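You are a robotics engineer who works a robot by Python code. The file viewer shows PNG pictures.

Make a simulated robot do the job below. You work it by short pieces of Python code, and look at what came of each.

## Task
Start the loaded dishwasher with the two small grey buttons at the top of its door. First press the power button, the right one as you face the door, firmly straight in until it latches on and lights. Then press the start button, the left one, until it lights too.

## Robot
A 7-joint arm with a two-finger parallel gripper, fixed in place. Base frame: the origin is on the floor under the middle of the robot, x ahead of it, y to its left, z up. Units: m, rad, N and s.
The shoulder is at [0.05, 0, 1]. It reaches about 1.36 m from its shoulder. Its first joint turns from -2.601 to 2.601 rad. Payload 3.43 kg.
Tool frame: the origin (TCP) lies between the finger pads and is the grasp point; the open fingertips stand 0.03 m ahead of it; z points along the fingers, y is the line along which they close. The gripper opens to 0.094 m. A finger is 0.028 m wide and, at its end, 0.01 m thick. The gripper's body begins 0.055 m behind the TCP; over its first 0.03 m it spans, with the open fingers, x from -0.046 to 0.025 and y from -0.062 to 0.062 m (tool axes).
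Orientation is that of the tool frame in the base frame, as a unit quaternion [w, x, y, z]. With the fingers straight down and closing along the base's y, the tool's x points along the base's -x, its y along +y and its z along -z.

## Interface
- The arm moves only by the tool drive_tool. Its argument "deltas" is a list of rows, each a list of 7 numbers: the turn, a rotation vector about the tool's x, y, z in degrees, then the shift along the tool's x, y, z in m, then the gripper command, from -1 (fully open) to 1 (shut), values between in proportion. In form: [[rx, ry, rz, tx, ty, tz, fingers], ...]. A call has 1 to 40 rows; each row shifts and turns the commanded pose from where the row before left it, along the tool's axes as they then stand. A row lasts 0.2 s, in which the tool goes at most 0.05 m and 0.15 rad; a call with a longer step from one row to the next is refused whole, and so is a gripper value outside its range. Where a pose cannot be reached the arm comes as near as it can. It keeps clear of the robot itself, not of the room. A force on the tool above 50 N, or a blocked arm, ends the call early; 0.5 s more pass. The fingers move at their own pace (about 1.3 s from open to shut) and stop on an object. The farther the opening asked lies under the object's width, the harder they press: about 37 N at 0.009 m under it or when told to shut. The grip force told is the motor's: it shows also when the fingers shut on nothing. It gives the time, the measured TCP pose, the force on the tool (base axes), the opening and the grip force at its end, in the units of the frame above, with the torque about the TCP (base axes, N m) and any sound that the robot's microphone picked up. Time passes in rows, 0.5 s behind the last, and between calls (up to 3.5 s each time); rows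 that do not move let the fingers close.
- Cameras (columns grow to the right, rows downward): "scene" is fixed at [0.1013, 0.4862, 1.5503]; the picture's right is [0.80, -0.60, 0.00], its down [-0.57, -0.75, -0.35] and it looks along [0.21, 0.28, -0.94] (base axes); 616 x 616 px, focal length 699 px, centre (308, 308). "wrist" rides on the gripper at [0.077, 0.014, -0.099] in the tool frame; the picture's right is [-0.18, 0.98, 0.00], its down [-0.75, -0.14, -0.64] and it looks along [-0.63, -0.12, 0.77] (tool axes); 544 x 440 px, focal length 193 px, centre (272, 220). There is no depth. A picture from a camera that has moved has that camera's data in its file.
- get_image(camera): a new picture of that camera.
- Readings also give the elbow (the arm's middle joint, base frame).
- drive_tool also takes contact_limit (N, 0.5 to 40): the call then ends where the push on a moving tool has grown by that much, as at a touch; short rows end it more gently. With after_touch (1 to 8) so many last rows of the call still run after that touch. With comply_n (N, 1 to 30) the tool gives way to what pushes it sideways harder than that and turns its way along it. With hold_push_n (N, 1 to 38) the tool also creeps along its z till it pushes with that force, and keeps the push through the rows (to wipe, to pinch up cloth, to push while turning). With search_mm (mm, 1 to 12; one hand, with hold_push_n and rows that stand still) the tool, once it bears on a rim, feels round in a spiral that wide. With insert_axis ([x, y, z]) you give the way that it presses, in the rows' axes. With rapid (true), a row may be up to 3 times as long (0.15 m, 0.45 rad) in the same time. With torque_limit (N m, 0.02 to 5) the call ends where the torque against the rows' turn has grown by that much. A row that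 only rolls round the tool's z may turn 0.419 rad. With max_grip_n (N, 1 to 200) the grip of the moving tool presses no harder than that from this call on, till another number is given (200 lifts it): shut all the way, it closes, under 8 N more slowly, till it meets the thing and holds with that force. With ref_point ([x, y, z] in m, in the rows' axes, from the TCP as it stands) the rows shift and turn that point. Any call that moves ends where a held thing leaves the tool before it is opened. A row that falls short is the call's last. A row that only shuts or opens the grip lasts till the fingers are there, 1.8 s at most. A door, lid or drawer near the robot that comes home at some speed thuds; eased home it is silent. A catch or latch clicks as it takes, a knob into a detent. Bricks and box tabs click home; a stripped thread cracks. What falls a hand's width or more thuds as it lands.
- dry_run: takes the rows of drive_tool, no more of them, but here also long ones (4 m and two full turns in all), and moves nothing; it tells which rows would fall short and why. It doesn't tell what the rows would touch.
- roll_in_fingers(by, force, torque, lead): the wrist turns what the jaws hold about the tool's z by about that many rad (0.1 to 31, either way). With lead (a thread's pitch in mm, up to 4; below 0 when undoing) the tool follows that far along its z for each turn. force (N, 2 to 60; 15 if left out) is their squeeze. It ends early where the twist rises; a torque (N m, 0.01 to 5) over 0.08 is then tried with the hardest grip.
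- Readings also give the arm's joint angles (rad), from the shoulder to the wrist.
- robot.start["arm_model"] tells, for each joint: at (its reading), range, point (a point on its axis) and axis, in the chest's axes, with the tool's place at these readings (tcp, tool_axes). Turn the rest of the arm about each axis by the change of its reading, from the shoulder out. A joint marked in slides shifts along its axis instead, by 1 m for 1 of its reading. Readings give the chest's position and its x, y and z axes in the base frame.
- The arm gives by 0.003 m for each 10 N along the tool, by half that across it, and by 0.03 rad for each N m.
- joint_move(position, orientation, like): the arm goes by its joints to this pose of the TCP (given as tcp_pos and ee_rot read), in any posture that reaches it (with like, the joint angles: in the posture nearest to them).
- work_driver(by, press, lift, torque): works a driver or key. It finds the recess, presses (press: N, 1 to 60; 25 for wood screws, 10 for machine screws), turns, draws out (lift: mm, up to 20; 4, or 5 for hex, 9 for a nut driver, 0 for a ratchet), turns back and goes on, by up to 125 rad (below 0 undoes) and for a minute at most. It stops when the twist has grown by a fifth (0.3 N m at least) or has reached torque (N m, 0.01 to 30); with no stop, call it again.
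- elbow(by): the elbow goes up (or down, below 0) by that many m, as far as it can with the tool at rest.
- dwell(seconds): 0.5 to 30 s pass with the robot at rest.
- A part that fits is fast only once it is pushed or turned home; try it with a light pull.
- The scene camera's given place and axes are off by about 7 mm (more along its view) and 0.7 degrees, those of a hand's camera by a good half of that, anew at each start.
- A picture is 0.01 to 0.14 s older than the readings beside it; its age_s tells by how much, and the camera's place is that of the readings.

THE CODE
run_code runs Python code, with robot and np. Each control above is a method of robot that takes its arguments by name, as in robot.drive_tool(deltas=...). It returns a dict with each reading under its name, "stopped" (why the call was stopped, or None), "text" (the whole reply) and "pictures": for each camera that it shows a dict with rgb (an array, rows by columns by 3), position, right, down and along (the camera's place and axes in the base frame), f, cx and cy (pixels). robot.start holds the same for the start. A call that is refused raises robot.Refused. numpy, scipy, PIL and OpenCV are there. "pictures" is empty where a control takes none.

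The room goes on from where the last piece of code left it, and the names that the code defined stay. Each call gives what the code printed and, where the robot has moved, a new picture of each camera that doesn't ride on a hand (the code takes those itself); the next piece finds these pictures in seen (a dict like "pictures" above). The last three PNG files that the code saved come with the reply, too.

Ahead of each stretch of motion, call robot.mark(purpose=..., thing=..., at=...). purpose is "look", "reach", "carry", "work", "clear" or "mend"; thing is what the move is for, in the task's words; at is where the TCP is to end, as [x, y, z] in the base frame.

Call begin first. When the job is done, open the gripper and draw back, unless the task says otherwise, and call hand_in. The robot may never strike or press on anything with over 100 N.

Request:
begin()

```text
The code runs in /workdir/runs/start0.
time_s: 0.0
tcp_pos: [0.4247, 0.573, 1.0232]
ee_rot: [0.0, 0.0, 1.0, 0.0]
contact_force: [-0.5, -0.1, 0.6]
wrist_torque: [-0.01, 0.01, 0.01]
width: 0.0939
finger_force: 0.0
joint angles: [-0.991, 1.885, 0.11, 0.11, 0.0, -1.885, 0.991]
elbow: [0.3722, 0.493, 1.191]
chest position: [-0.0004, -0.0011, 1.0008]
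chest axes: [[1.0, 0.0, 0.0], [0.0, 1.0, 0.0], [0.0, 0.0, 1.0]]
at 0 s; pictures: scene
```

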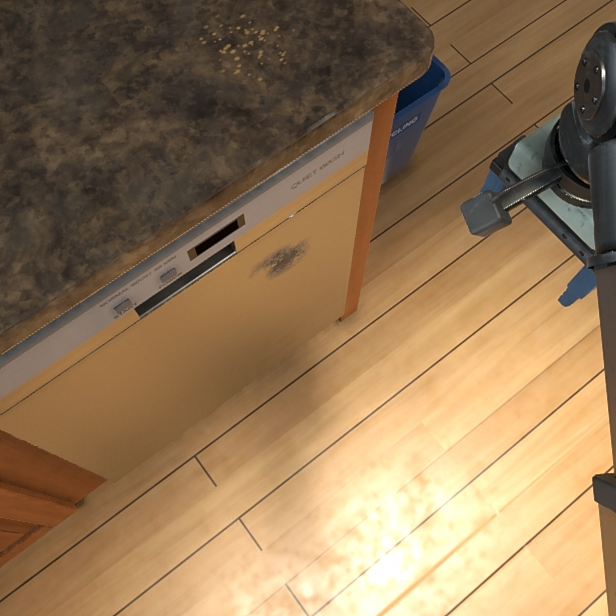

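```python
import numpy as np
from PIL import Image
s=robot.start
for k,v in s.items():
    if k!='pictures': print(k, v)
for k,p in s['pictures'].items():
    print(k,{a:b for a,b in p.items() if a!='rgb'})
sc=robot.get_image(camera='scene')
wr=robot.get_image(camera='wrist')
print(sc.keys())
def pic(r,c):
    return r['pictures'][c] if 'pictures' in r else r
S0=pic(sc,'scene');W0=pic(wr,'wrist')
print({a:b for a,b in W0.items() if a!='rgb'})
Image.fromarray(W0['rgb']).resize((1088,880),Image.LANCZOS).save('w.png')
Image.fromarray(S0['rgb']).crop((80,190,280,350)).resize((1200,960),Image.LANCZOS).save('s.png')
```

```text
stopped None
text time_s: 0.0
tcp_pos: [0.4247, 0.573, 1.0232]
ee_rot: [0.0, 0.0, 1.0, 0.0]
contact_force: [-0.5, -0.1, 0.6]
wrist_torque: [-0.01, 0.01, 0.01]
width: 0.0939
finger_force: 0.0
joint angles: [-0.991, 1.885, 0.11, 0.11, 0.0, -1.885, 0.991]
elbow: [0.3722, 0.493, 1.191]
chest position: [-0.0004, -0.0011, 1.0008]
chest axes: [[1.0, 0.0, 0.0], [0.0, 1.0, 0.0], [0.0, 0.0, 1.0]]
time_s 0.0
tcp_pos [0.4247, 0.573, 1.0232]
ee_rot [0.0, 0.0, 1.0, 0.0]
contact_force [-0.5, -0.1, 0.6]
wrist_torque [-0.01, 0.01, 0.01]
width 0.0939
finger_force 0.0
joint angles [-0.991, 1.885, 0.11, 0.11, 0.0, -1.885, 0.991]
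elbow [0.3722, 0.493, 1.191]
chest position [-0.0004, -0.0011, 1.0008]
chest axes [[1.0, 0.0, 0.0], [0.0, 1.0, 0.0], [0.0, 0.0, 1.0]]
arm_model {'at': [-0.9917, 1.88583, 0.10996, 0.11013, -0.00017, -1.88583, 0.99152], 'range': [[-2.56563, 2.56563], [0.66323, 2.40855], [0.0, 0.33161], [0.0, 0.33161], [-2.86234, 2.86234], [-2.00713, 2.00713], [-3.00197, 3.00197]], 'point': [[0.05, 0.0, -0.13], [0.05, 0.0, 0.0], [0.305, 0.3899, 0.1518], [0.3727, 0.4934, 0.1921], [0.3727, 0.4934, 0.1921], [0.4247, 0.573, 0.2231], [0.4247, 0.573, 0.1581]], 'axis': [[0.0, 0.0, -1.0], [0.8369, -0.5473, 0.0], [0.5204, 0.7957, 0.3098], [0.5204, 0.7957, 0.3098], [0.5204, 0.7957, 0.3098], [0.8369, -0.5474, 0.0001], [0.0001, -0.0001, -1.0]], 'slides': [False, False, True, True, False, False, False], 'tcp': [0.4248, 0.573, 0.0231], 'tool_axes': [[-1.0, -0.0001, -0.0001], [-0.0001, 1.0, -0.0001], [0.0001, -0.0001, -1.0]]}
scene {'position': array([0.1013, 0.4862, 1.5503]), 'right': array([ 0.7969, -0.6042,  0.    ]), 'down': array([-0.566 , -0.7465, -0.3498]), 'along': array([ 0.2114,  0.2788, -0.9368]), 'f': 699.0, 'cx': 308.0, 'cy': 308.0, 'age_s': 0.099}
wrist {'position': array([0.3478, 0.5861, 1.1228]), 'right': array([ 1.849e-01,  9.827e-01, -3.000e-04]), 'down': array([ 0.7531, -0.1415,  0.6425]), 'along': array([ 0.6313, -0.119 , -0.7663]), 'f': 193.2, 'cx': 272.0, 'cy': 220.0, 'age_s': 0.048}
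dict_keys(['stopped', 'text', 'taken', 'pictures'])
{'position': array([0.3478, 0.5861, 1.1228]), 'right': array([ 1.849e-01,  9.827e-01, -3.000e-04]), 'down': array([ 0.7531, -0.1415,  0.6425]), 'along': array([ 0.6313, -0.119 , -0.7663]), 'f': 193.2, 'cx': 272.0, 'cy': 220.0, 'age_s': 0.048}
at 0 s; pictures: w.png, s.png
```

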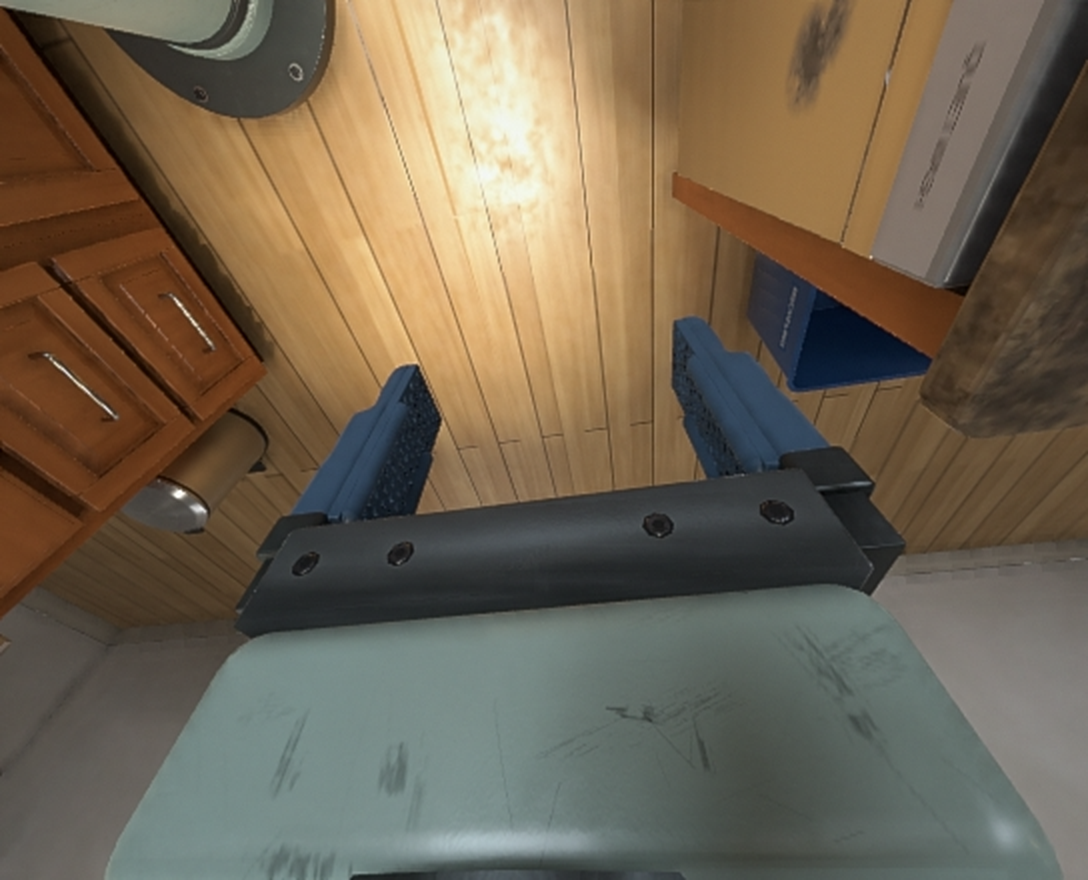

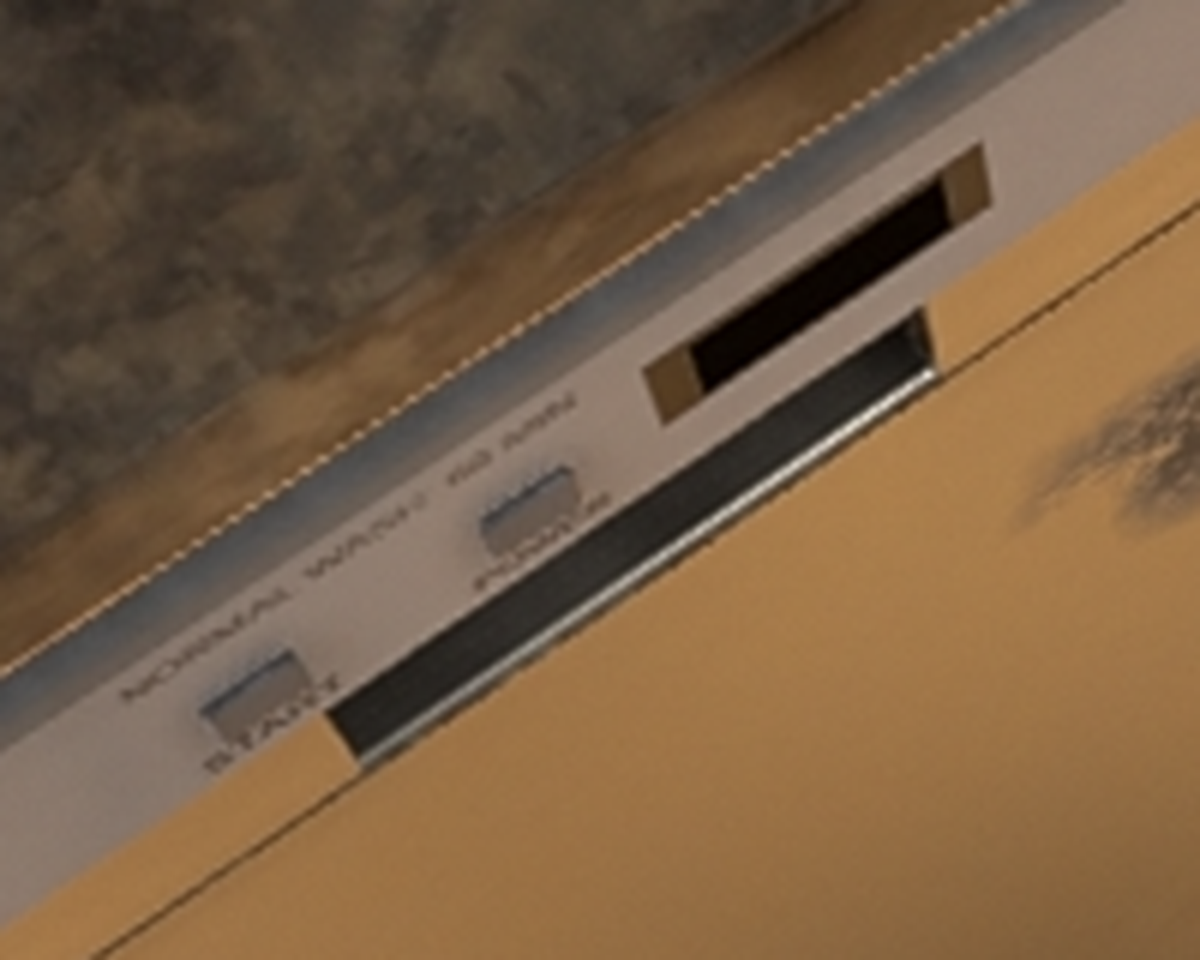

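```python
def ray(P,u,v):
    d=P['along']+P['right']*(u-P['cx'])/P['f']+P['down']*(v-P['cy'])/P['f']
    return np.array(P['position']),d/np.linalg.norm(d)
def tri(*rs):
    A=np.zeros((3,3));b=np.zeros(3)
    for o,d in rs:
        M=np.eye(3)-np.outer(d,d);A+=M;b+=M@o
    x=np.linalg.solve(A,b)
    return x,[float(np.linalg.norm(np.cross(x-o,d))) for o,d in rs]
def hit(P,u,v,ax,val):
    o,d=ray(P,u,v);return o+d*(val-o[ax])/d[ax]
def proj(P,x):
    q=np.array(x)-P['position'];z=q@P['along']
    return np.array([P['cx']+P['f']*(q@P['right'])/z,P['cy']+P['f']*(q@P['down'])/z])
np.set_printoptions(precision=4,suppress=True)
Image.fromarray(S0['rgb']).crop((240,80,440,340)).resize((1000,1300),Image.LANCZOS).save('s.png')
Image.fromarray(W0['rgb']).crop((324,0,544,230)).resize((1100,1150),Image.LANCZOS).save('w.png')
print('speck',tri(ray(S0,291.5,216.5),ray(W0,444.5,38.5)))
print('floor corner',tri(ray(S0,355,314),ray(W0,336,98)))
print('floor',hit(S0,355,314,2,0),hit(W0,336,98,2,0))
for uv in [(195,457),(370,323),(0,604),(120,607),(240,516),(560,269)]:print(hit(S0,*uv,2,0))
```

```text
speck (array([0.3742, 0.8847, 0.6543]), [0.006432414762221629, 0.00643241476222143])
floor corner (array([ 0.6059,  0.937 , -0.2723]), [0.0012630682041534877, 0.0012630682041533008])
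floor [0.5304 0.8685 0.    ] [0.5557 0.8695 0.    ]
[0.0429 0.8194 0.    ]
[ 0.5445  0.8296 -0.    ]
[-0.4409  0.8133  0.    ]
[-0.2484  0.6603  0.    ]
[0.0498 0.6581 0.    ]
[0.9975 0.6596 0.    ]
at 0 s; pictures: s.png, w.png
```

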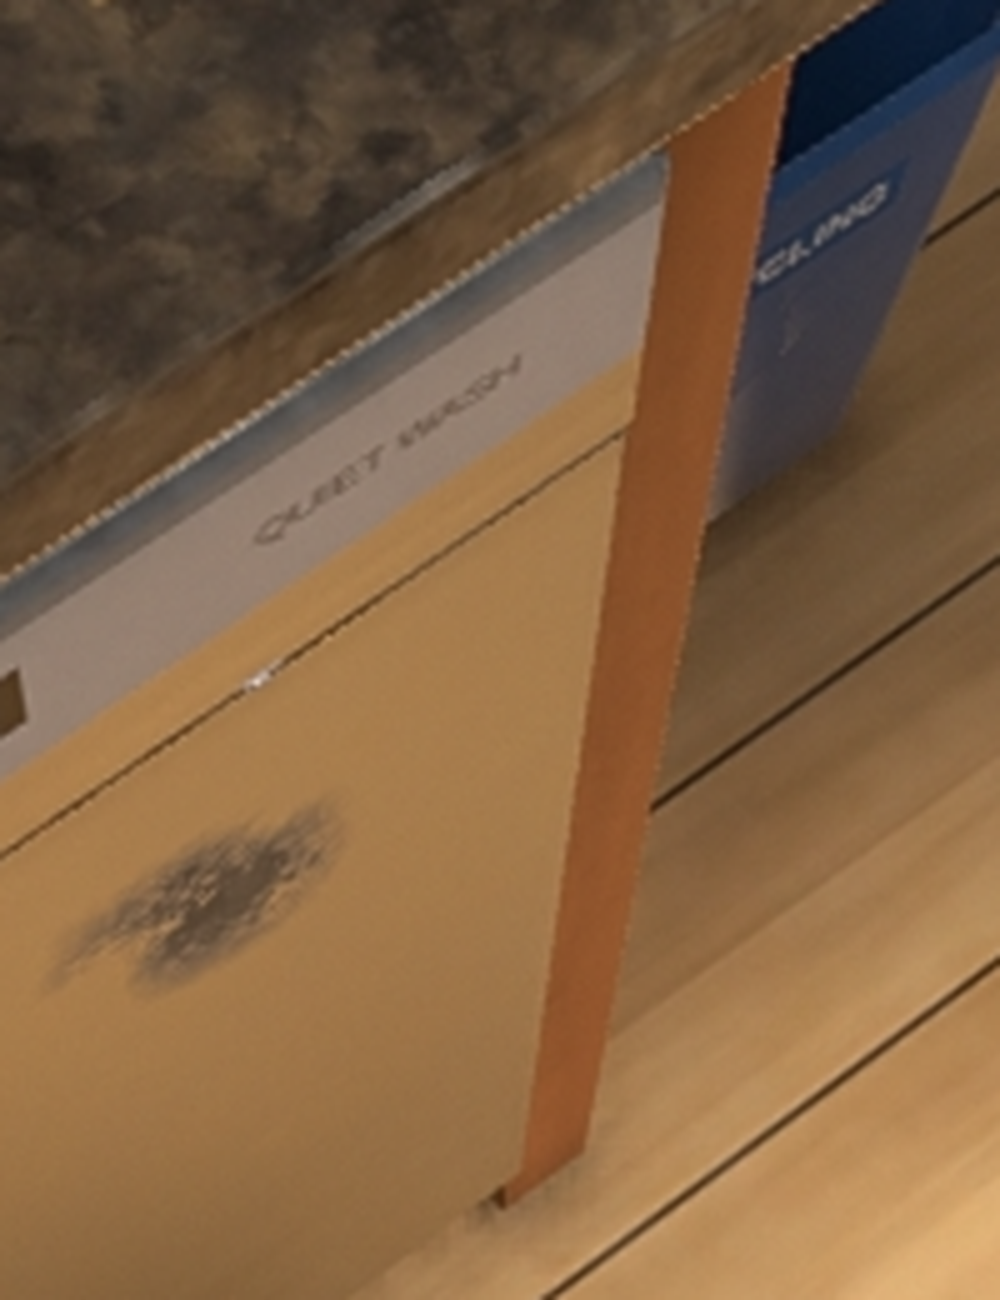

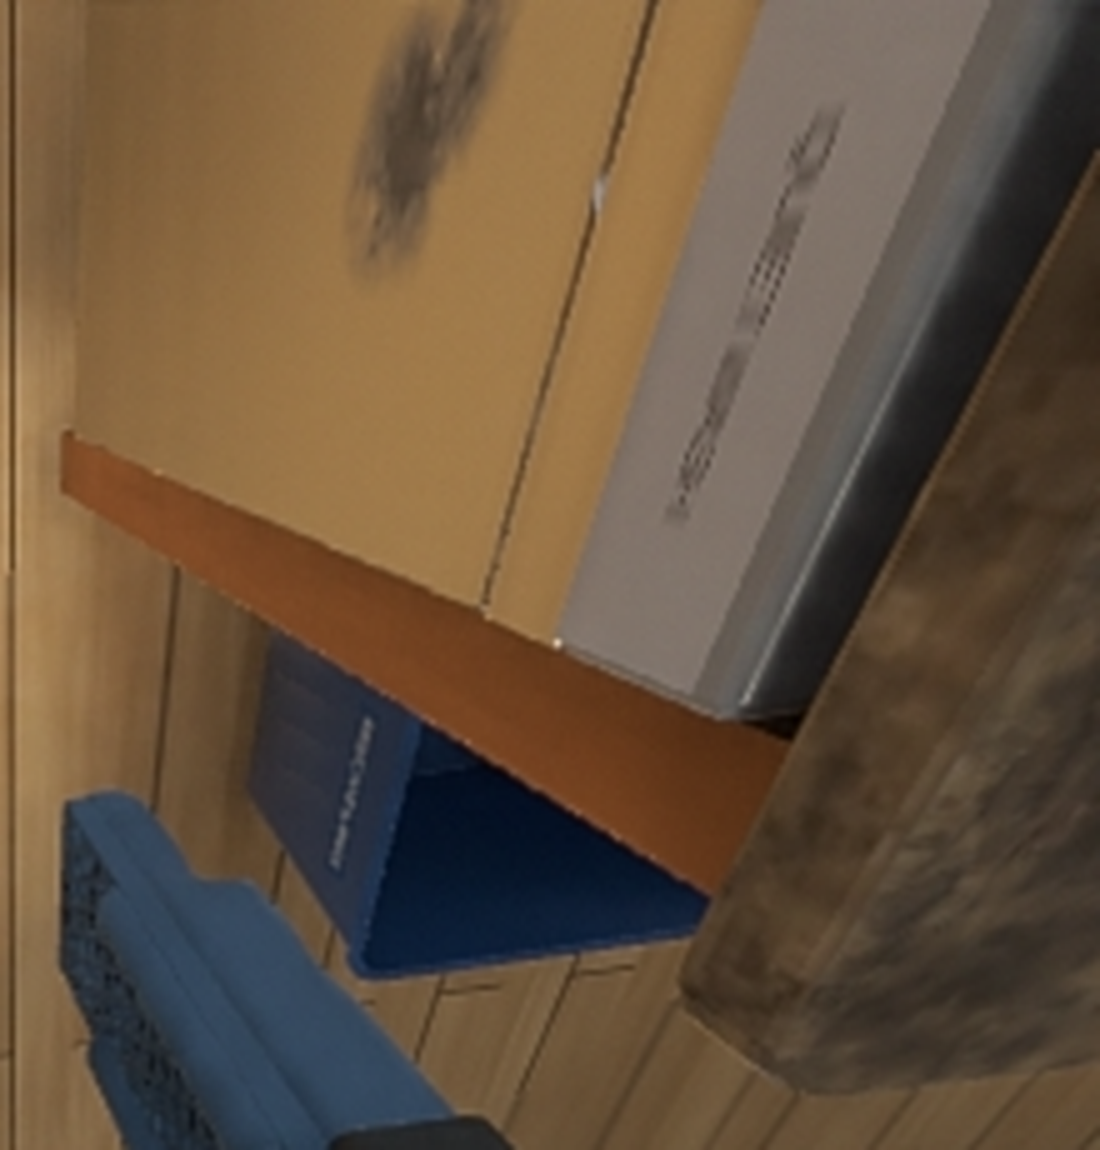

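```python
def s_(x,y): return (240+x/5,80+y/5)
def w_(x,y): return (324+x/5,y/5)
M={'speck':((258,680),(599,195)),'seam':((627,432),(484,610)),'panel_lo':((640,352),(558,645)),'panel_hi':((660,205),(692,705)),'Q':((270,528),(815,140)),'H':((513,365),(682,505)),'floorR':((584,1150),(62,490)),'floorL':((506,1206),(64,432))}
for k,(a,b) in M.items():
    print(k,tri(ray(S0,*s_(*a)),ray(W0,*w_(*b))))
    for y in (0.85,0.87):print('    ',hit(S0,*s_(*a),1,y),hit(W0,*w_(*b),1,y))
for k in ('floorR','floorL'):
    a,b=M[k];print(hit(S0,*s_(*a),2,0),hit(W0,*w_(*b),2,0))
for y in (0.84,0.85,0.86,0.87,0.88):
    print(y,'power',hit(S0,80+533/6,190+515/6,1,y),'start',hit(S0,80+260/6,190+702/6,1,y))
print('seam',hit(S0,0,414,1,.865),hit(S0,*s_(627,432),1,.865))
print('counter',[hit(S0,*uv,2,0.88) for uv in [(0,354),(395,92)]])
print('left cab',[hit(S0,*uv,2,0.0) for uv in [(105,481),(75,507),(0,562)]])
```

```text
speck (array([0.3752, 0.886 , 0.6515]), [0.005890322190812942, 0.0058903221908128914])
     [0.3498 0.85   0.722 ] [0.3746 0.85   0.7158]
     [0.3634 0.87   0.6765] [0.3766 0.87   0.685 ]
seam (array([0.5042, 0.8754, 0.6717]), [0.0055520375620275965, 0.005552037562027624])
     [0.4757 0.85   0.7222] [0.4935 0.85   0.7165]
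     [0.4963 0.87   0.6766] [0.5045 0.87   0.6858]
panel_lo (array([0.4981, 0.8666, 0.7322]), [0.007670721891142834, 0.007670721891143098])
     [0.4763 0.85   0.7606] [0.4944 0.85   0.761 ]
     [0.4969 0.87   0.7172] [0.5055 0.87   0.7335]
panel_hi (array([0.4954, 0.8627, 0.8047]), [0.007792564924612472, 0.007792564924612334])
     [0.4759 0.85   0.8254] [0.4949 0.85   0.8234]
     [0.4965 0.87   0.7856] [0.506  0.87   0.8007]
Q (array([0.3682, 0.867 , 0.7649]), [0.0032294025639449425, 0.003229402563945008])
     [0.3555 0.85   0.7948] [0.3688 0.85   0.7903]
     [0.3694 0.87   0.7533] [0.3704 0.87   0.7651]
H (array([0.4505, 0.8682, 0.7643]), [0.004859005370183566, 0.0048590053701835735])
     [0.4317 0.85   0.796 ] [0.4469 0.85   0.7917]
     [0.4498 0.87   0.7546] [0.4544 0.87   0.7666]
floorR (array([ 0.5867,  0.9143, -0.1653]), [0.000805764325869548, 0.0008057643258692308])
     [0.5131 0.85   0.0953] [0.5404 0.85   0.0845]
     [0.5357 0.87   0.0153] [0.5549 0.87   0.0058]
floorL (array([ 0.5267,  0.9065, -0.1322]), [0.000612608432150222, 0.000612608432150172])
     [0.469  0.85   0.0961] [0.4954 0.85   0.087 ]
     [0.4893 0.87   0.0161] [0.5066 0.87   0.0085]
[0.5401 0.8738 0.    ] [0.556  0.8715 0.    ]
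[0.4933 0.874  0.    ] [0.5078 0.8722 0.    ]
0.84 power [0.1656 0.84   0.7988] start [0.1027 0.84   0.7966]
0.85 power [0.1674 0.85   0.7775] start [0.1027 0.85   0.7753]
0.86 power [0.1692 0.86   0.7563] start [0.1027 0.86   0.7539]
0.87 power [0.1711 0.87   0.7351] start [0.1028 0.87   0.7326]
0.88 power [0.1729 0.88   0.7138] start [0.1028 0.88   0.7113]
seam [-0.0966  0.865   0.682 ] [0.4911 0.865  0.688 ]
counter [array([-0.0223,  0.8325,  0.88  ]), array([0.494 , 0.8375, 0.88  ])]
left cab [array([-0.1413,  0.8945,  0.    ]), array([-0.2209,  0.8866,  0.    ]), array([-0.402 ,  0.8851,  0.    ])]
at 0 s; pictures: none, as the robot has not moved
```

```python
from scipy.spatial.transform import Rotation as Ro
from scipy.optimize import least_squares
am=robot.start['arm_model'];CH=np.array([0,0,1.0])
def fk(q):
    R=np.eye(3);t=np.zeros(3)
    for i in range(7):
        a=np.array(am['axis'][i]);a=a/np.linalg.norm(a);p=np.array(am['point'][i]);d=q[i]-am['at'][i]
        if am['slides'][i]: Ri=np.eye(3);ti=a*d
        else: Ri=Ro.from_rotvec(a*d).as_matrix();ti=p-Ri@p
        t=R@ti+t;R=R@Ri
    return R@np.array(am['tcp'])+t+CH, R@np.diag([-1.,1,-1])
def ik(p,R,q0):
    def f(x):
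        q=[x[0],x[1],x[2],x[2],x[3],x[4],x[5]];P,RR=fk(q)
        return np.r_[P-p,Ro.from_matrix(RR@R.T).as_rotvec()*.3]
    r=least_squares(f,[q0[0],q0[1],q0[2],q0[4],q0[5],q0[6]]);x=r.x
    return np.array([x[0],x[1],x[2],x[2],x[3],x[4],x[5]]),r.cost
def q2R(q): return Ro.from_quat([q[1],q[2],q[3],q[0]]).as_matrix()
def R2q(R): x=Ro.from_matrix(R).as_quat();return [x[3],x[0],x[1],x[2]]
Rp=np.array([[-1,0,0],[0,0,1],[0,1,0.]]).T
p1=np.array([0.175,0.755,0.757])
q0=np.array(am['at'])
q1,c=ik(p1,Rp,[-1.35,1.15,.06,.06,0,.4,1.5]);print(q1,c)
def rows_from(poses,g):
    rows=[]
    for i in range(1,len(poses)):
        (pa,Ra),(pb,Rb)=poses[i-1],poses[i]
        rows.append([*np.degrees(Ro.from_matrix(Ra.T@Rb).as_rotvec()),*(Ra.T@(pb-pa)),g[i-1] if hasattr(g,'__len__') else g])
    return [[float(x) for x in r] for r in rows]
N=22
ss=[(1-np.cos(np.pi*i/N))/2 for i in range(N+1)]
poses=[fk(q0+(q1-q0)*s) for s in ss]
for P,R in poses: print(P,P+R[:,2]*.03)
rows=rows_from(poses,1.0)
print(max(np.linalg.norm(r[:3]) for r in rows),max(np.linalg.norm(r[3:6]) for r in rows))
print(robot.dry_run(deltas=rows))
```

```text
[-1.3495  1.1672  0.0593  0.0593 -0.5205  0.4573  2.0457] 4.07461079063561e-22
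[0.4248 0.573  1.0231] [0.4248 0.573  0.9931]
[0.4253 0.5751 1.0204] [0.4255 0.5752 0.9904]
[0.4266 0.5811 1.0126] [0.4274 0.5818 0.9826]
[0.4285 0.591  1.0001] [0.4303 0.5925 0.9702]
[0.4308 0.6042 0.9835] [0.4339 0.6069 0.9538]
[0.4329 0.6203 0.9638] [0.4375 0.6244 0.9344]
[0.4341 0.6386 0.942 ] [0.4405 0.6445 0.9133]
[0.4337 0.6584 0.9192] [0.4419 0.6663 0.8915]
[0.4307 0.6789 0.8966] [0.4407 0.6892 0.8703]
[0.4242 0.6994 0.875 ] [0.4357 0.7121 0.8504]
[0.4136 0.7189 0.8551] [0.4262 0.7343 0.8326]
[0.3983 0.7365 0.8372] [0.4115 0.7547 0.8172]
[0.3785 0.7515 0.8215] [0.3916 0.7722 0.8042]
[0.3547 0.7631 0.808 ] [0.367  0.7863 0.7935]
[0.3278 0.7709 0.7965] [0.3389 0.7961 0.7847]
[0.2994 0.7748 0.7868] [0.3088 0.8017 0.7775]
[0.271  0.7751 0.7786] [0.2785 0.8034 0.7717]
[0.2443 0.7727 0.7718] [0.2498 0.8018 0.767 ]
[0.2206 0.7685 0.7664] [0.2243 0.7981 0.7633]
[0.2012 0.7636 0.7623] [0.2034 0.7934 0.7605]
[0.1868 0.7591 0.7593] [0.1878 0.7891 0.7585]
[0.178  0.7561 0.7576] [0.1782 0.7861 0.7574]
[0.175 0.755 0.757] [0.175 0.785 0.757]
7.248417890104168 0.030702373633303633
{'stopped': None, 'text': 'every row is in reach', 'every row is in reach': '', 'pictures': {}}
at 0 s; pictures: scene
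```

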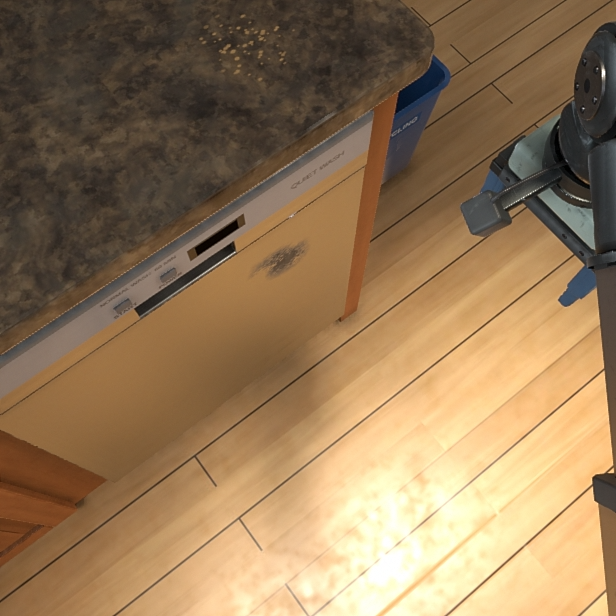

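```python
p0=np.array(robot.start['tcp_pos']);p1=np.array([0.175,0.735,0.757])
q1,c=ik(p1,Rp,q1);print(q1)
N=20
ss=[(1-np.cos(np.pi*i/N))/2 for i in range(N+1)]
poses=[];x=q0[:3]
for s in ss:
    w=q0[4:]+(q1-q0)[4:]*s;pt=p0+(p1-p0)*s
    x=least_squares(lambda x:fk([x[0],x[1],x[2],x[2],*w])[0]-pt,x).x
    q=np.array([x[0],x[1],x[2],x[2],*w]);poses.append(fk(q));print(q,poses[-1][0])
rows=rows_from(poses,1.0)
print(max(np.linalg.norm(r[:3]) for r in rows),max(np.linalg.norm(r[3:6]) for r in rows))
print(robot.dry_run(deltas=rows))
```

```text
[-1.3415  1.1544  0.0504  0.0504 -0.5237  0.472   2.0457]
[-0.9918  1.886   0.11    0.11   -0.0002 -1.8858  0.9915] [0.4247 0.573  1.0232]
[-0.9954  1.885   0.1085  0.1085 -0.0034 -1.8713  0.998 ] [0.4232 0.574  1.0216]
[-1.0061  1.8815  0.1039  0.1039 -0.013  -1.8281  1.0173] [0.4186 0.577  1.0167]
[-1.0237  1.8745  0.0965  0.0965 -0.0287 -1.7573  1.049 ] [0.4111 0.5818 1.0087]
[-1.0479  1.8622  0.0867  0.0867 -0.0502 -1.6607  1.0922] [0.4009 0.5885 0.9978]
[-1.0778  1.8427  0.0751  0.0751 -0.0768 -1.5405  1.1459] [0.3881 0.5967 0.9842]
[-1.1121  1.8137  0.0625  0.0625 -0.1081 -1.3999  1.2088] [0.3732 0.6064 0.9683]
[-1.1492  1.7739  0.05    0.05   -0.1431 -1.2421  1.2793] [0.3565 0.6172 0.9505]
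[-1.1867  1.7229  0.0385  0.0385 -0.181  -1.0712  1.3557] [0.3384 0.629  0.9312]
[-1.2223  1.6617  0.0291  0.0291 -0.221  -0.8913  1.4362] [0.3194 0.6413 0.9109]
[-1.2541  1.5931  0.0223  0.0223 -0.2619 -0.7069  1.5186] [0.2998 0.654  0.8901]
[-1.2805  1.5207  0.0185  0.0185 -0.3029 -0.5225  1.6011] [0.2803 0.6667 0.8693]
[-1.3011  1.4486  0.0178  0.0178 -0.3428 -0.3426  1.6815] [0.2613 0.679  0.849 ]
[-1.316   1.3807  0.0197  0.0197 -0.3808 -0.1717  1.7579] [0.2432 0.6908 0.8297]
[-1.3261  1.3198  0.0238  0.0238 -0.4158 -0.0139  1.8285] [0.2265 0.7016 0.8119]
[-1.3326  1.2679  0.0293  0.0293 -0.447   0.1267  1.8914] [0.2116 0.7113 0.796 ]
[-1.3366  1.226   0.0354  0.0354 -0.4737  0.2469  1.9451] [0.1988 0.7195 0.7824]
[-1.339   1.1941  0.0413  0.0413 -0.4952  0.3435  1.9883] [0.1886 0.7262 0.7715]
[-1.3405  1.1718  0.0461  0.0461 -0.5109  0.4143  2.0199] [0.1811 0.731  0.7635]
[-1.3412  1.1587  0.0493  0.0493 -0.5205  0.4575  2.0393] [0.1765 0.734  0.7586]
[-1.3415  1.1544  0.0504  0.0504 -0.5237  0.472   2.0457] [0.175 0.735 0.757]
7.3872172910129645 0.031233711915900613
{'stopped': None, 'text': 'every row is in reach', 'every row is in reach': '', 'pictures': {}}
at 0 s; pictures: scene
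```

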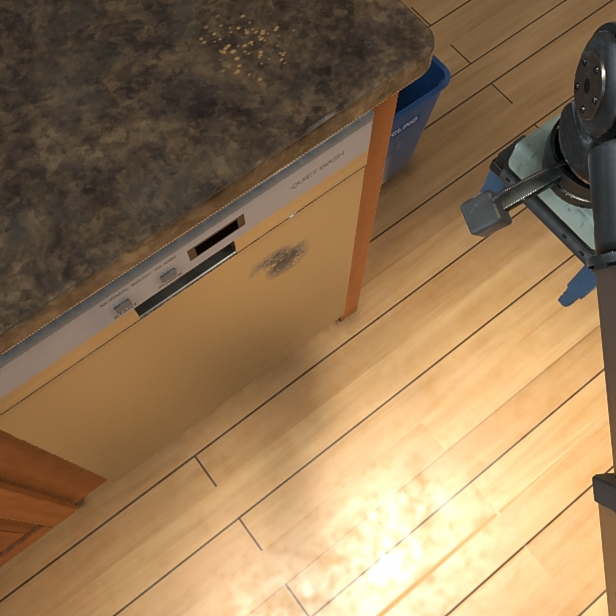

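```python
robot.mark(purpose='reach',thing='power button',at=p1.tolist())
r=robot.drive_tool(deltas=rows);print(r['text'])
W1=robot.get_image(camera='wrist')['pictures']['wrist']
print({a:b for a,b in W1.items() if a!='rgb'})
Image.fromarray(W1['rgb']).resize((1088,880),Image.LANCZOS).save('w.png')
```

```text
time_s: 4.4
tcp_pos: [0.1758, 0.7348, 0.7579]
ee_rot: [0.0, 0.001, 0.708, 0.706]
contact_force: [-1.1, -0.4, -0.3]
wrist_torque: [0.0, -0.03, -0.01]
width: 0.0
finger_force: 28.6
joint angles: [-1.34, 1.155, 0.051, 0.051, -0.525, 0.469, 2.049]
elbow: [0.1556, 0.4433, 0.7988]
joints allow a turn about the tool's z of: [0.873, -5.061]
chest position: [-0.0004, -0.0011, 1.0008]
chest axes: [[1.0, 0.0, 0.0], [0.0, 1.0, 0.0], [0.0, 0.0, 1.0]]
{'position': array([0.0978, 0.6352, 0.7717]), 'right': array([0.186 , 0.0019, 0.9825]), 'down': array([ 0.7517, -0.6442, -0.1412]), 'along': array([ 0.6326,  0.7649, -0.1213]), 'f': 193.2, 'cx': 272.0, 'cy': 220.0, 'age_s': 0.027}
at 4 s; pictures: scene, w.png
```

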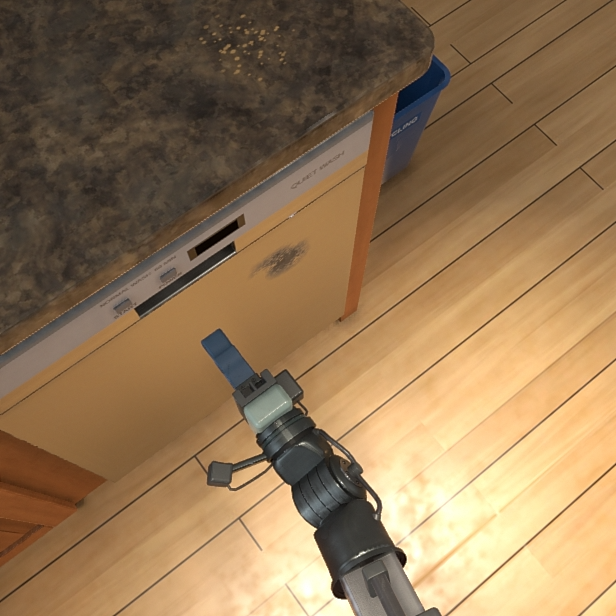

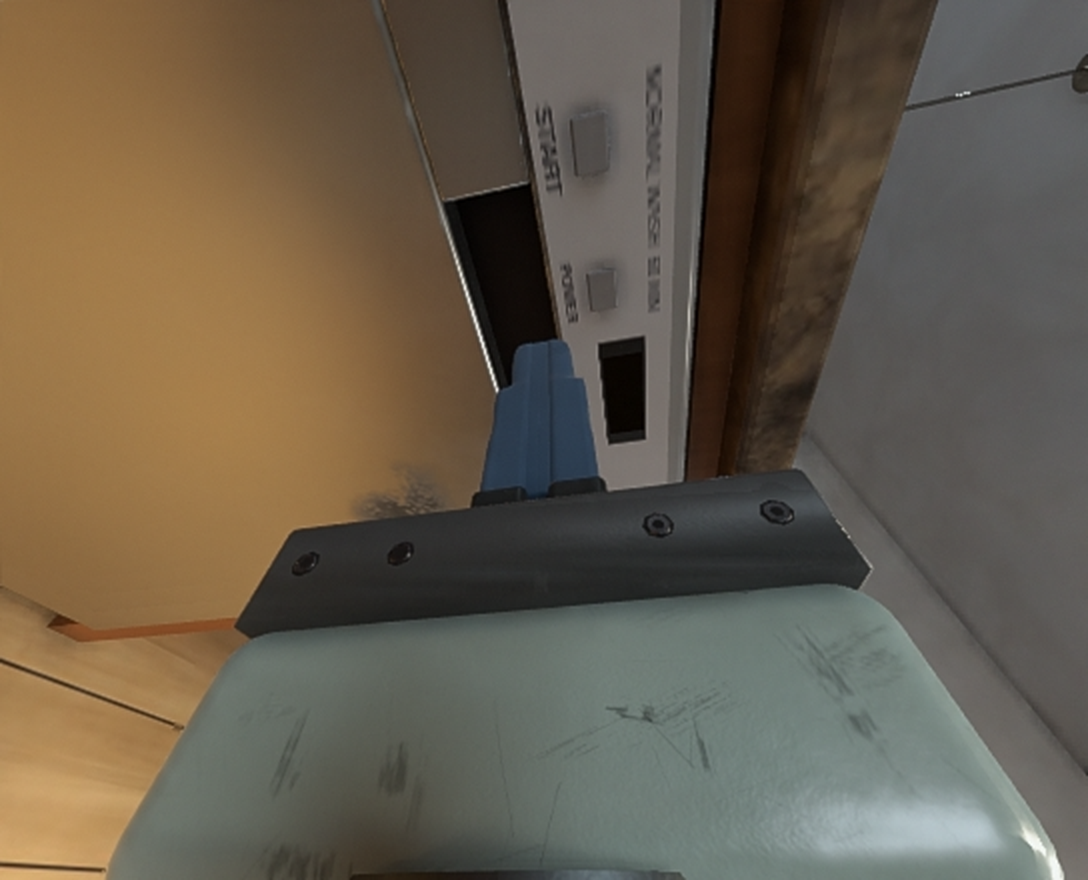

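```python
S1=seen['scene']
def avg(cam,n=6):
    ps=[robot.get_image(camera=cam)['pictures'][cam] for _ in range(n)]
    P=dict(ps[-1]);P['rgb']=np.mean([p['rgb'] for p in ps],0).astype(np.uint8);return P
r1=r
Image.fromarray(W1['rgb']).crop((210,30,360,230)).resize((1050,1400),Image.BICUBIC).save('w.png')
Image.fromarray(S1['rgb']).crop((100,240,280,400)).resize((1260,1120),Image.BICUBIC).save('s.png')
print('power',tri(ray(S0,80+533/6,190+517/6),ray(W1,300.5,146)))
print('start',tri(ray(S0,80+260/6,190+704/6),ray(W1,295,72)))
R=q2R(r['ee_rot']);P=np.array(r['tcp_pos'])
for a in (-.014,.014):
    for b in (-.01,0,.01):
        X=P+R@np.array([a,b,.03]);print(a,b,(proj(W1,X)-[210,30])*7,(proj(S1,X)-[100,240])*7)
```

```text
power (array([0.17  , 0.8433, 0.7879]), [0.004015120805910887, 0.00401512080591088])
start (array([0.1066, 0.8429, 0.7889]), [0.00418979976455232, 0.004189799764552286])
-0.014 -0.01 [ 382.3143 1237.9525] [892.0688 606.7838]
-0.014 0 [ 465.5056 1225.196 ] [885.7441 587.668 ]
-0.014 0.01 [ 549.9433 1212.2483] [879.2768 568.1209]
0.014 -0.01 [ 326.8511 1026.5146] [758.3167 699.5261]
0.014 0 [ 419.9889 1010.3929] [750.4442 681.3158]
0.014 0.01 [514.6982 993.9992] [742.3928 662.6917]
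at 4 s; pictures: w.png, s.png
```

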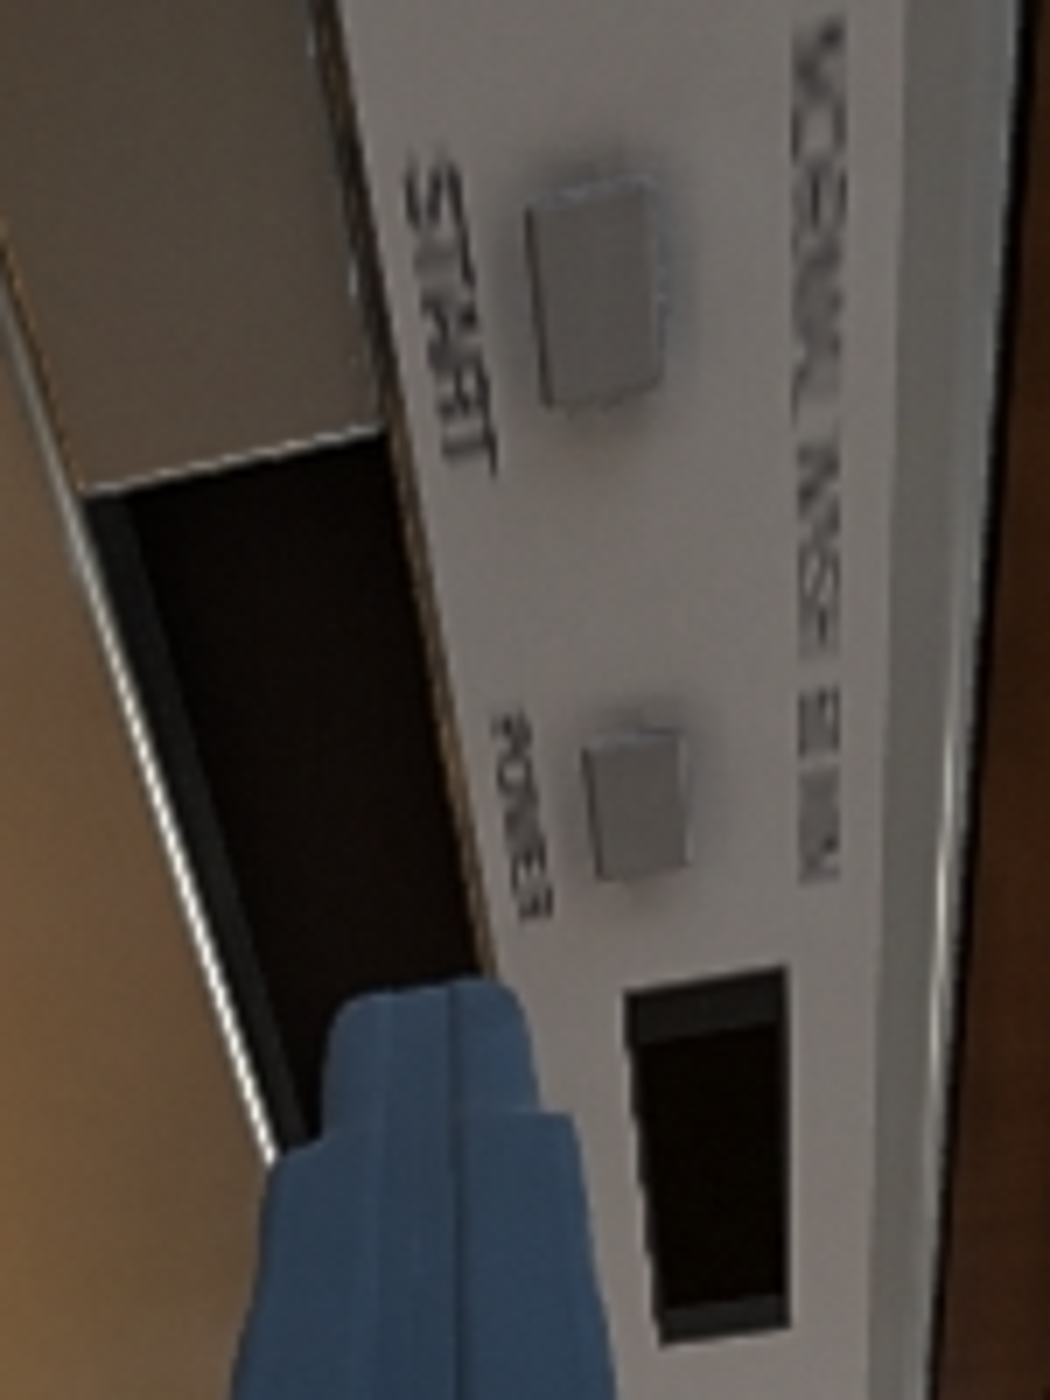

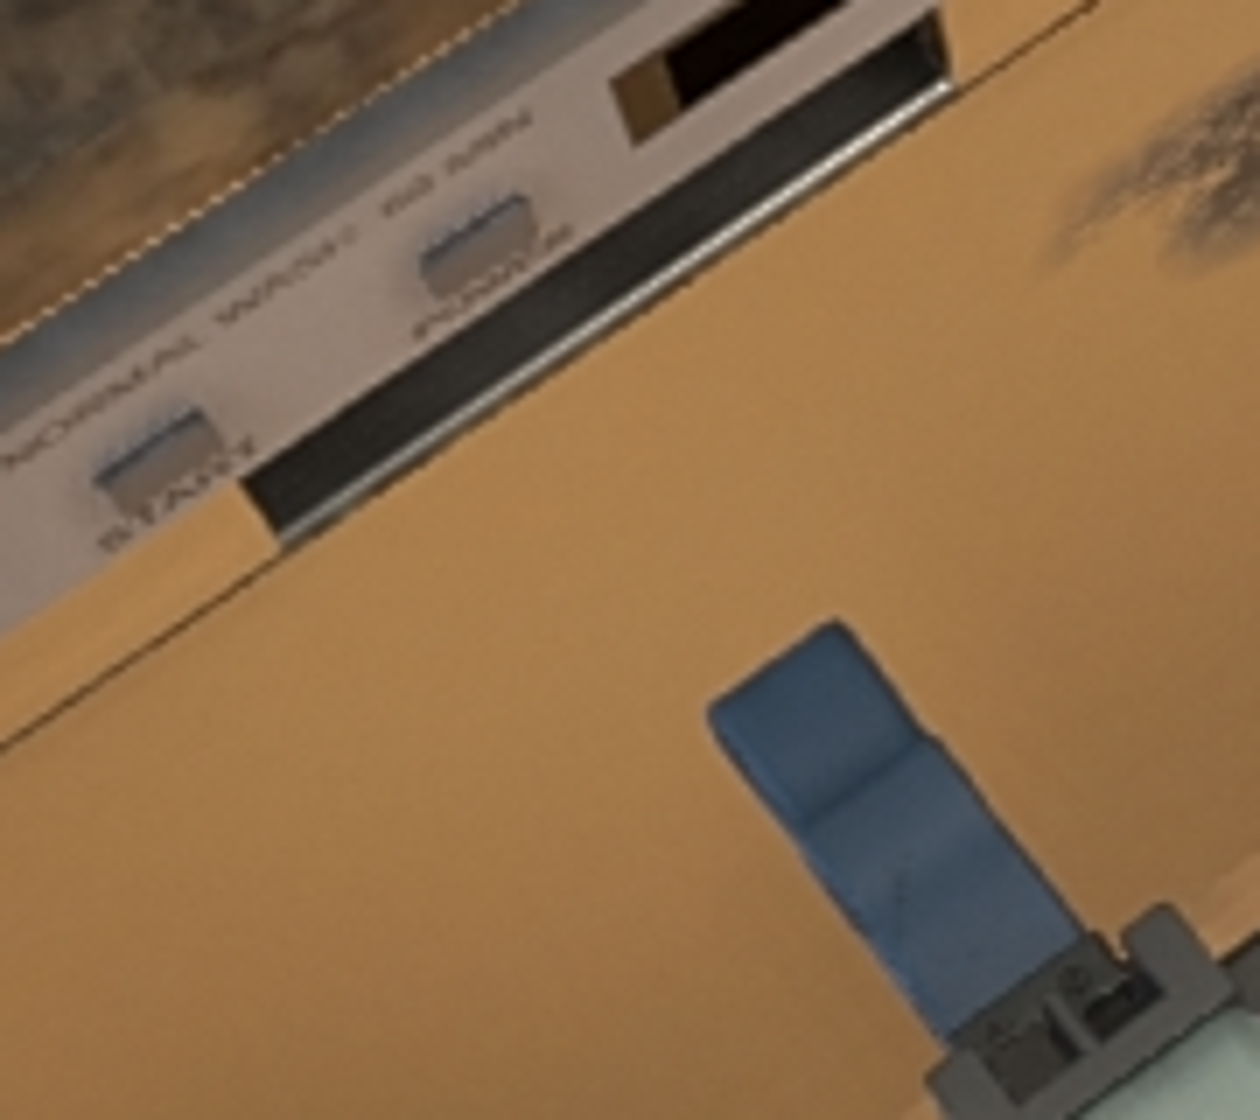

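```python
def sz(x,y): return (100+x/7,240+y/7)
def wz(x,y): return (210+x/7,30+y/7)
def s6(x,y): return (80+x/6,190+y/6)
def corr(P,e):
    B=np.array([P['right'],P['down'],P['along']]).T
    B2=B@Ro.from_rotvec(e[3:]).as_matrix()
    Q=dict(P);Q['position']=P['position']+B@e[:3];Q['right'],Q['down'],Q['along']=B2.T;return Q
cams={'S':S0,'W0':W0,'W1':W1}
obs={k:[('S',s_(*a)),('W0',w_(*b))] for k,(a,b) in M.items()}
obs['power']=[('S',sz(482,257)),('W1',wz(641,811))]
obs['start']=[('S',sz(163,472)),('W1',wz(596,298))]
obs['dTL']=[('S',sz(609,80)),('W1',wz(789,965))]
obs['dBL']=[('S',sz(635,149)),('W1',wz(622,992))]
obs['dTR']=[('S',s6(982,141)),('W1',wz(790,1328))]
obs['dBR']=[('S',s6(992,205)),('W1',wz(661,1346))]
obs['hTL']=[('S',sz(241,481)),('W1',wz(385,430))]
obs['floorL'].append(('W1',(24,312)))
obs['floorR'].append(('W1',(39,320.5)))
known=[('S',sz(705,708),P+R@np.array([.014,.009,.03])),('S',sz(838,615),P+R@np.array([-.014,.009,.03])),('W1',wz(425,985),P+R@np.array([.014,0,.03]))]
R0=np.diag([-1.,1,-1])
known+=[('W0',w_(64,800),p0+R0@np.array([.014,.047,.03])),('W0',(208.5,182),p0+R0@np.array([.014,-.047,.03]))]
def solve():
    ks=list(obs)
    X0=np.array([tri(*[ray(cams[c],*uv) for c,uv in obs[k]])[0] for k in ks])
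    def f(x):
        C={c:corr(Pc,x[:6] if c=='S' else x[6:12]) for c,Pc in cams.items()}
        X=x[12:].reshape(-1,3);res=[x[:6]/[.005,.005,.01,.008,.008,.008],x[6:12]/[.003,.003,.005,.005,.005,.005]]
        for k,Xk in zip(ks,X):
            for c,uv in obs[k]: res.append((proj(C[c],Xk)-uv)/.6)
            if k.startswith('floor'): res.append([Xk[2]/.003])
        for c,uv,Xk in known: res.append((proj(C[c],Xk)-uv)/.8)
        return np.concatenate(res)
    sol=least_squares(f,np.r_[np.zeros(12),X0.ravel()]);x=sol.x
    sd=np.sqrt(np.diag(np.linalg.inv(sol.jac.T@sol.jac)))[12:].reshape(-1,3)
    print(sol.cost,x[:6],x[6:12])
    out=dict(zip(ks,x[12:].reshape(-1,3)))
    for k,s in zip(ks,sd): print(k,out[k],s)
    return x,out
x,pts=solve()
Wc=corr(W1,x[6:12])
for uv in [(590,752),(682,740),(690,868),(600,882),(532,210),(648,190),(660,385),(552,407)]: print(hit(Wc,*wz(*uv),1,pts['power'][1]))
```

```text
21.3731487556866 [ 0.0062 -0.0012 -0.0074  0.0066  0.0022  0.0084] [-0.0009  0.0018 -0.0001  0.0002  0.0073 -0.0051]
speck [0.3745 0.8688 0.6867] [0.0012 0.0027 0.0048]
seam [0.4952 0.8558 0.7117] [0.0032 0.0048 0.0083]
panel_lo [0.4931 0.8525 0.759 ] [0.0029 0.0045 0.0072]
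panel_hi [0.4946 0.854  0.8207] [0.0026 0.0042 0.0056]
Q [0.369  0.8532 0.7899] [0.0009 0.0024 0.0037]
H [0.4477 0.8538 0.7907] [0.0018 0.0035 0.0052]
floorR [ 0.5555  0.8763 -0.0007] [0.0026 0.003  0.0028]
floorL [0.5081 0.8781 0.0001] [0.0025 0.003  0.0028]
power [0.1768 0.8468 0.7893] [0.0007 0.001  0.0007]
start [0.1125 0.8471 0.7888] [0.0006 0.0012 0.0007]
dTL [0.209  0.8501 0.8123] [0.0007 0.0009 0.0008]
dBL [0.2091 0.8504 0.7839] [0.0008 0.001  0.0008]
dTR [0.2915 0.8505 0.8117] [0.0009 0.001  0.0009]
dBR [0.2912 0.8504 0.7847] [0.0009 0.001  0.001 ]
hTL [0.122  0.8511 0.7598] [0.0006 0.0013 0.0007]
[0.167  0.8468 0.7824]
[0.1677 0.8468 0.7962]
[0.1876 0.8468 0.7962]
[0.1873 0.8468 0.7819]
[0.1027 0.8468 0.7821]
[0.1034 0.8468 0.7961]
[0.123  0.8468 0.7961]
[0.1229 0.8468 0.782 ]
at 4 s; pictures: none, as the robot has not moved
```

```python
cmd=p1.copy()
def line(a,b,n,g=1.0):
    ss=[(1-np.cos(np.pi*i/n))/2 for i in range(n+1)]
    return rows_from([(a+(b-a)*s,Rp) for s in ss],g)
p2=np.array([0.177,0.802,0.789])
robot.mark(purpose='reach',thing='power button',at=p2.tolist())
r=robot.drive_tool(deltas=line(cmd,p2,6));print(r['text']);cmd=p2.copy()
W2=robot.get_image(camera='wrist')['pictures']['wrist']
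Image.fromarray(W2['rgb']).crop((210,30,360,230)).resize((1050,1400),Image.BICUBIC).save('w.png')
Wc=corr(W2,x[6:12])
for k in ('power','start'):print(k,(proj(Wc,pts[k])-[210,30])*7)
```

```text
time_s: 6.1
tcp_pos: [0.1785, 0.8024, 0.7878]
ee_rot: [0.0, 0.001, 0.708, 0.706]
contact_force: [-0.2, 0.6, -0.1]
wrist_torque: [0.0, 0.0, 0.03]
width: 0.0
finger_force: 29.0
joint angles: [-1.361, 1.241, 0.075, 0.075, -0.579, 0.386, 2.117]
elbow: [0.1541, 0.5116, 0.8188]
joints allow a turn about the tool's z of: [0.873, -5.061]
chest position: [-0.0004, -0.0011, 1.0008]
chest axes: [[1.0, 0.0, 0.0], [0.0, 1.0, 0.0], [0.0, 0.0, 1.0]]
power [ 441.4669 1028.3636]
start [311.042  381.0688]
at 6 s; pictures: scene, w.png
```

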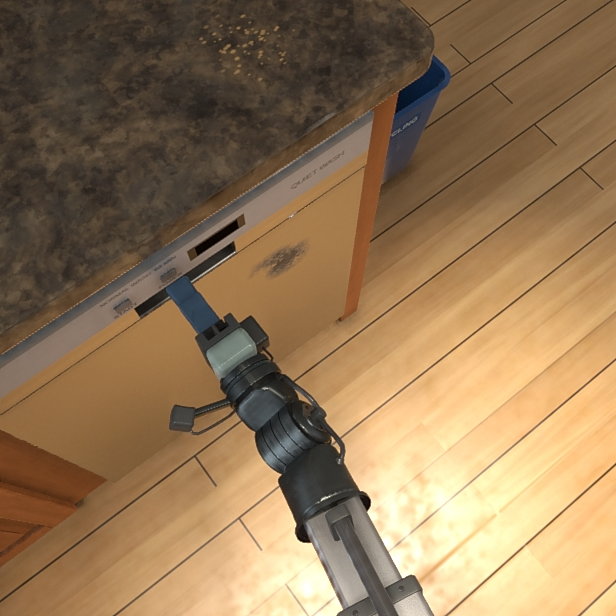

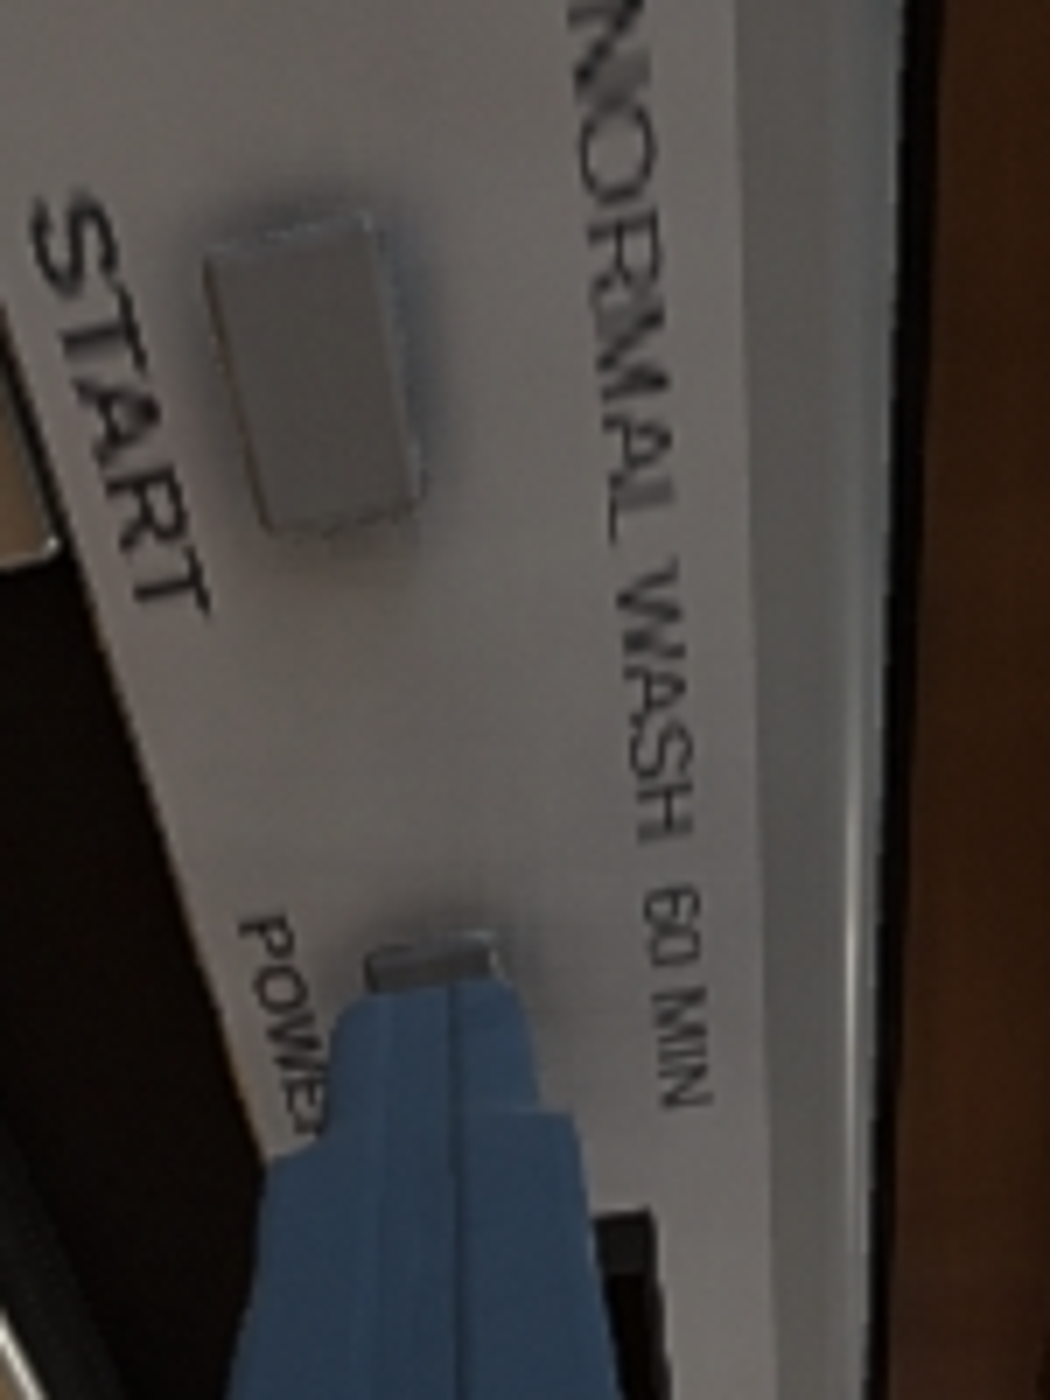

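```python
robot.mark(purpose='work',thing='power button',at=[0.177,0.821,0.789])
rows=[[0,0,0,0.0005,0.0005,0.005,1]]*2+[[0,0,0,0,0,0.003,1]]+[[0,0,0,0,0,0.0015,1]]*10
r=robot.drive_tool(deltas=rows,contact_limit=15);print(r['text'])
W3=robot.get_image(camera='wrist')['pictures']['wrist']
Image.fromarray(W3['rgb']).crop((190,40,360,260)).resize((1020,1320),Image.BICUBIC).save('w.png')
S3=robot.get_image(camera='scene')['pictures']['scene']
Image.fromarray(S3['rgb']).crop((80,190,280,350)).resize((1200,960),Image.BICUBIC).save('s.png')
```

```text
time_s: 8.6
tcp_pos: [0.1768, 0.8166, 0.7899]
ee_rot: [0.001, 0.0, 0.708, 0.706]
contact_force: [-0.8, -3.1, -0.5]
wrist_torque: [0.01, -0.03, 0.03]
width: 0.0
finger_force: 28.8
joint angles: [-1.37, 1.25, 0.082, 0.082, -0.574, 0.374, 2.114]
elbow: [0.1586, 0.5236, 0.8224]
joints allow a turn about the tool's z of: [0.873, -5.061]
chest position: [-0.0004, -0.0011, 1.0008]
chest axes: [[1.0, 0.0, 0.0], [0.0, 1.0, 0.0001], [0.0, -0.0001, 1.0]]
heard: click
stopped in row 10: the force on the tool changed by as much as was asked; the commanded pose now lies on the row's line, as far along as the tool got
at 9 s; pictures: scene, w.png, s.png
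```

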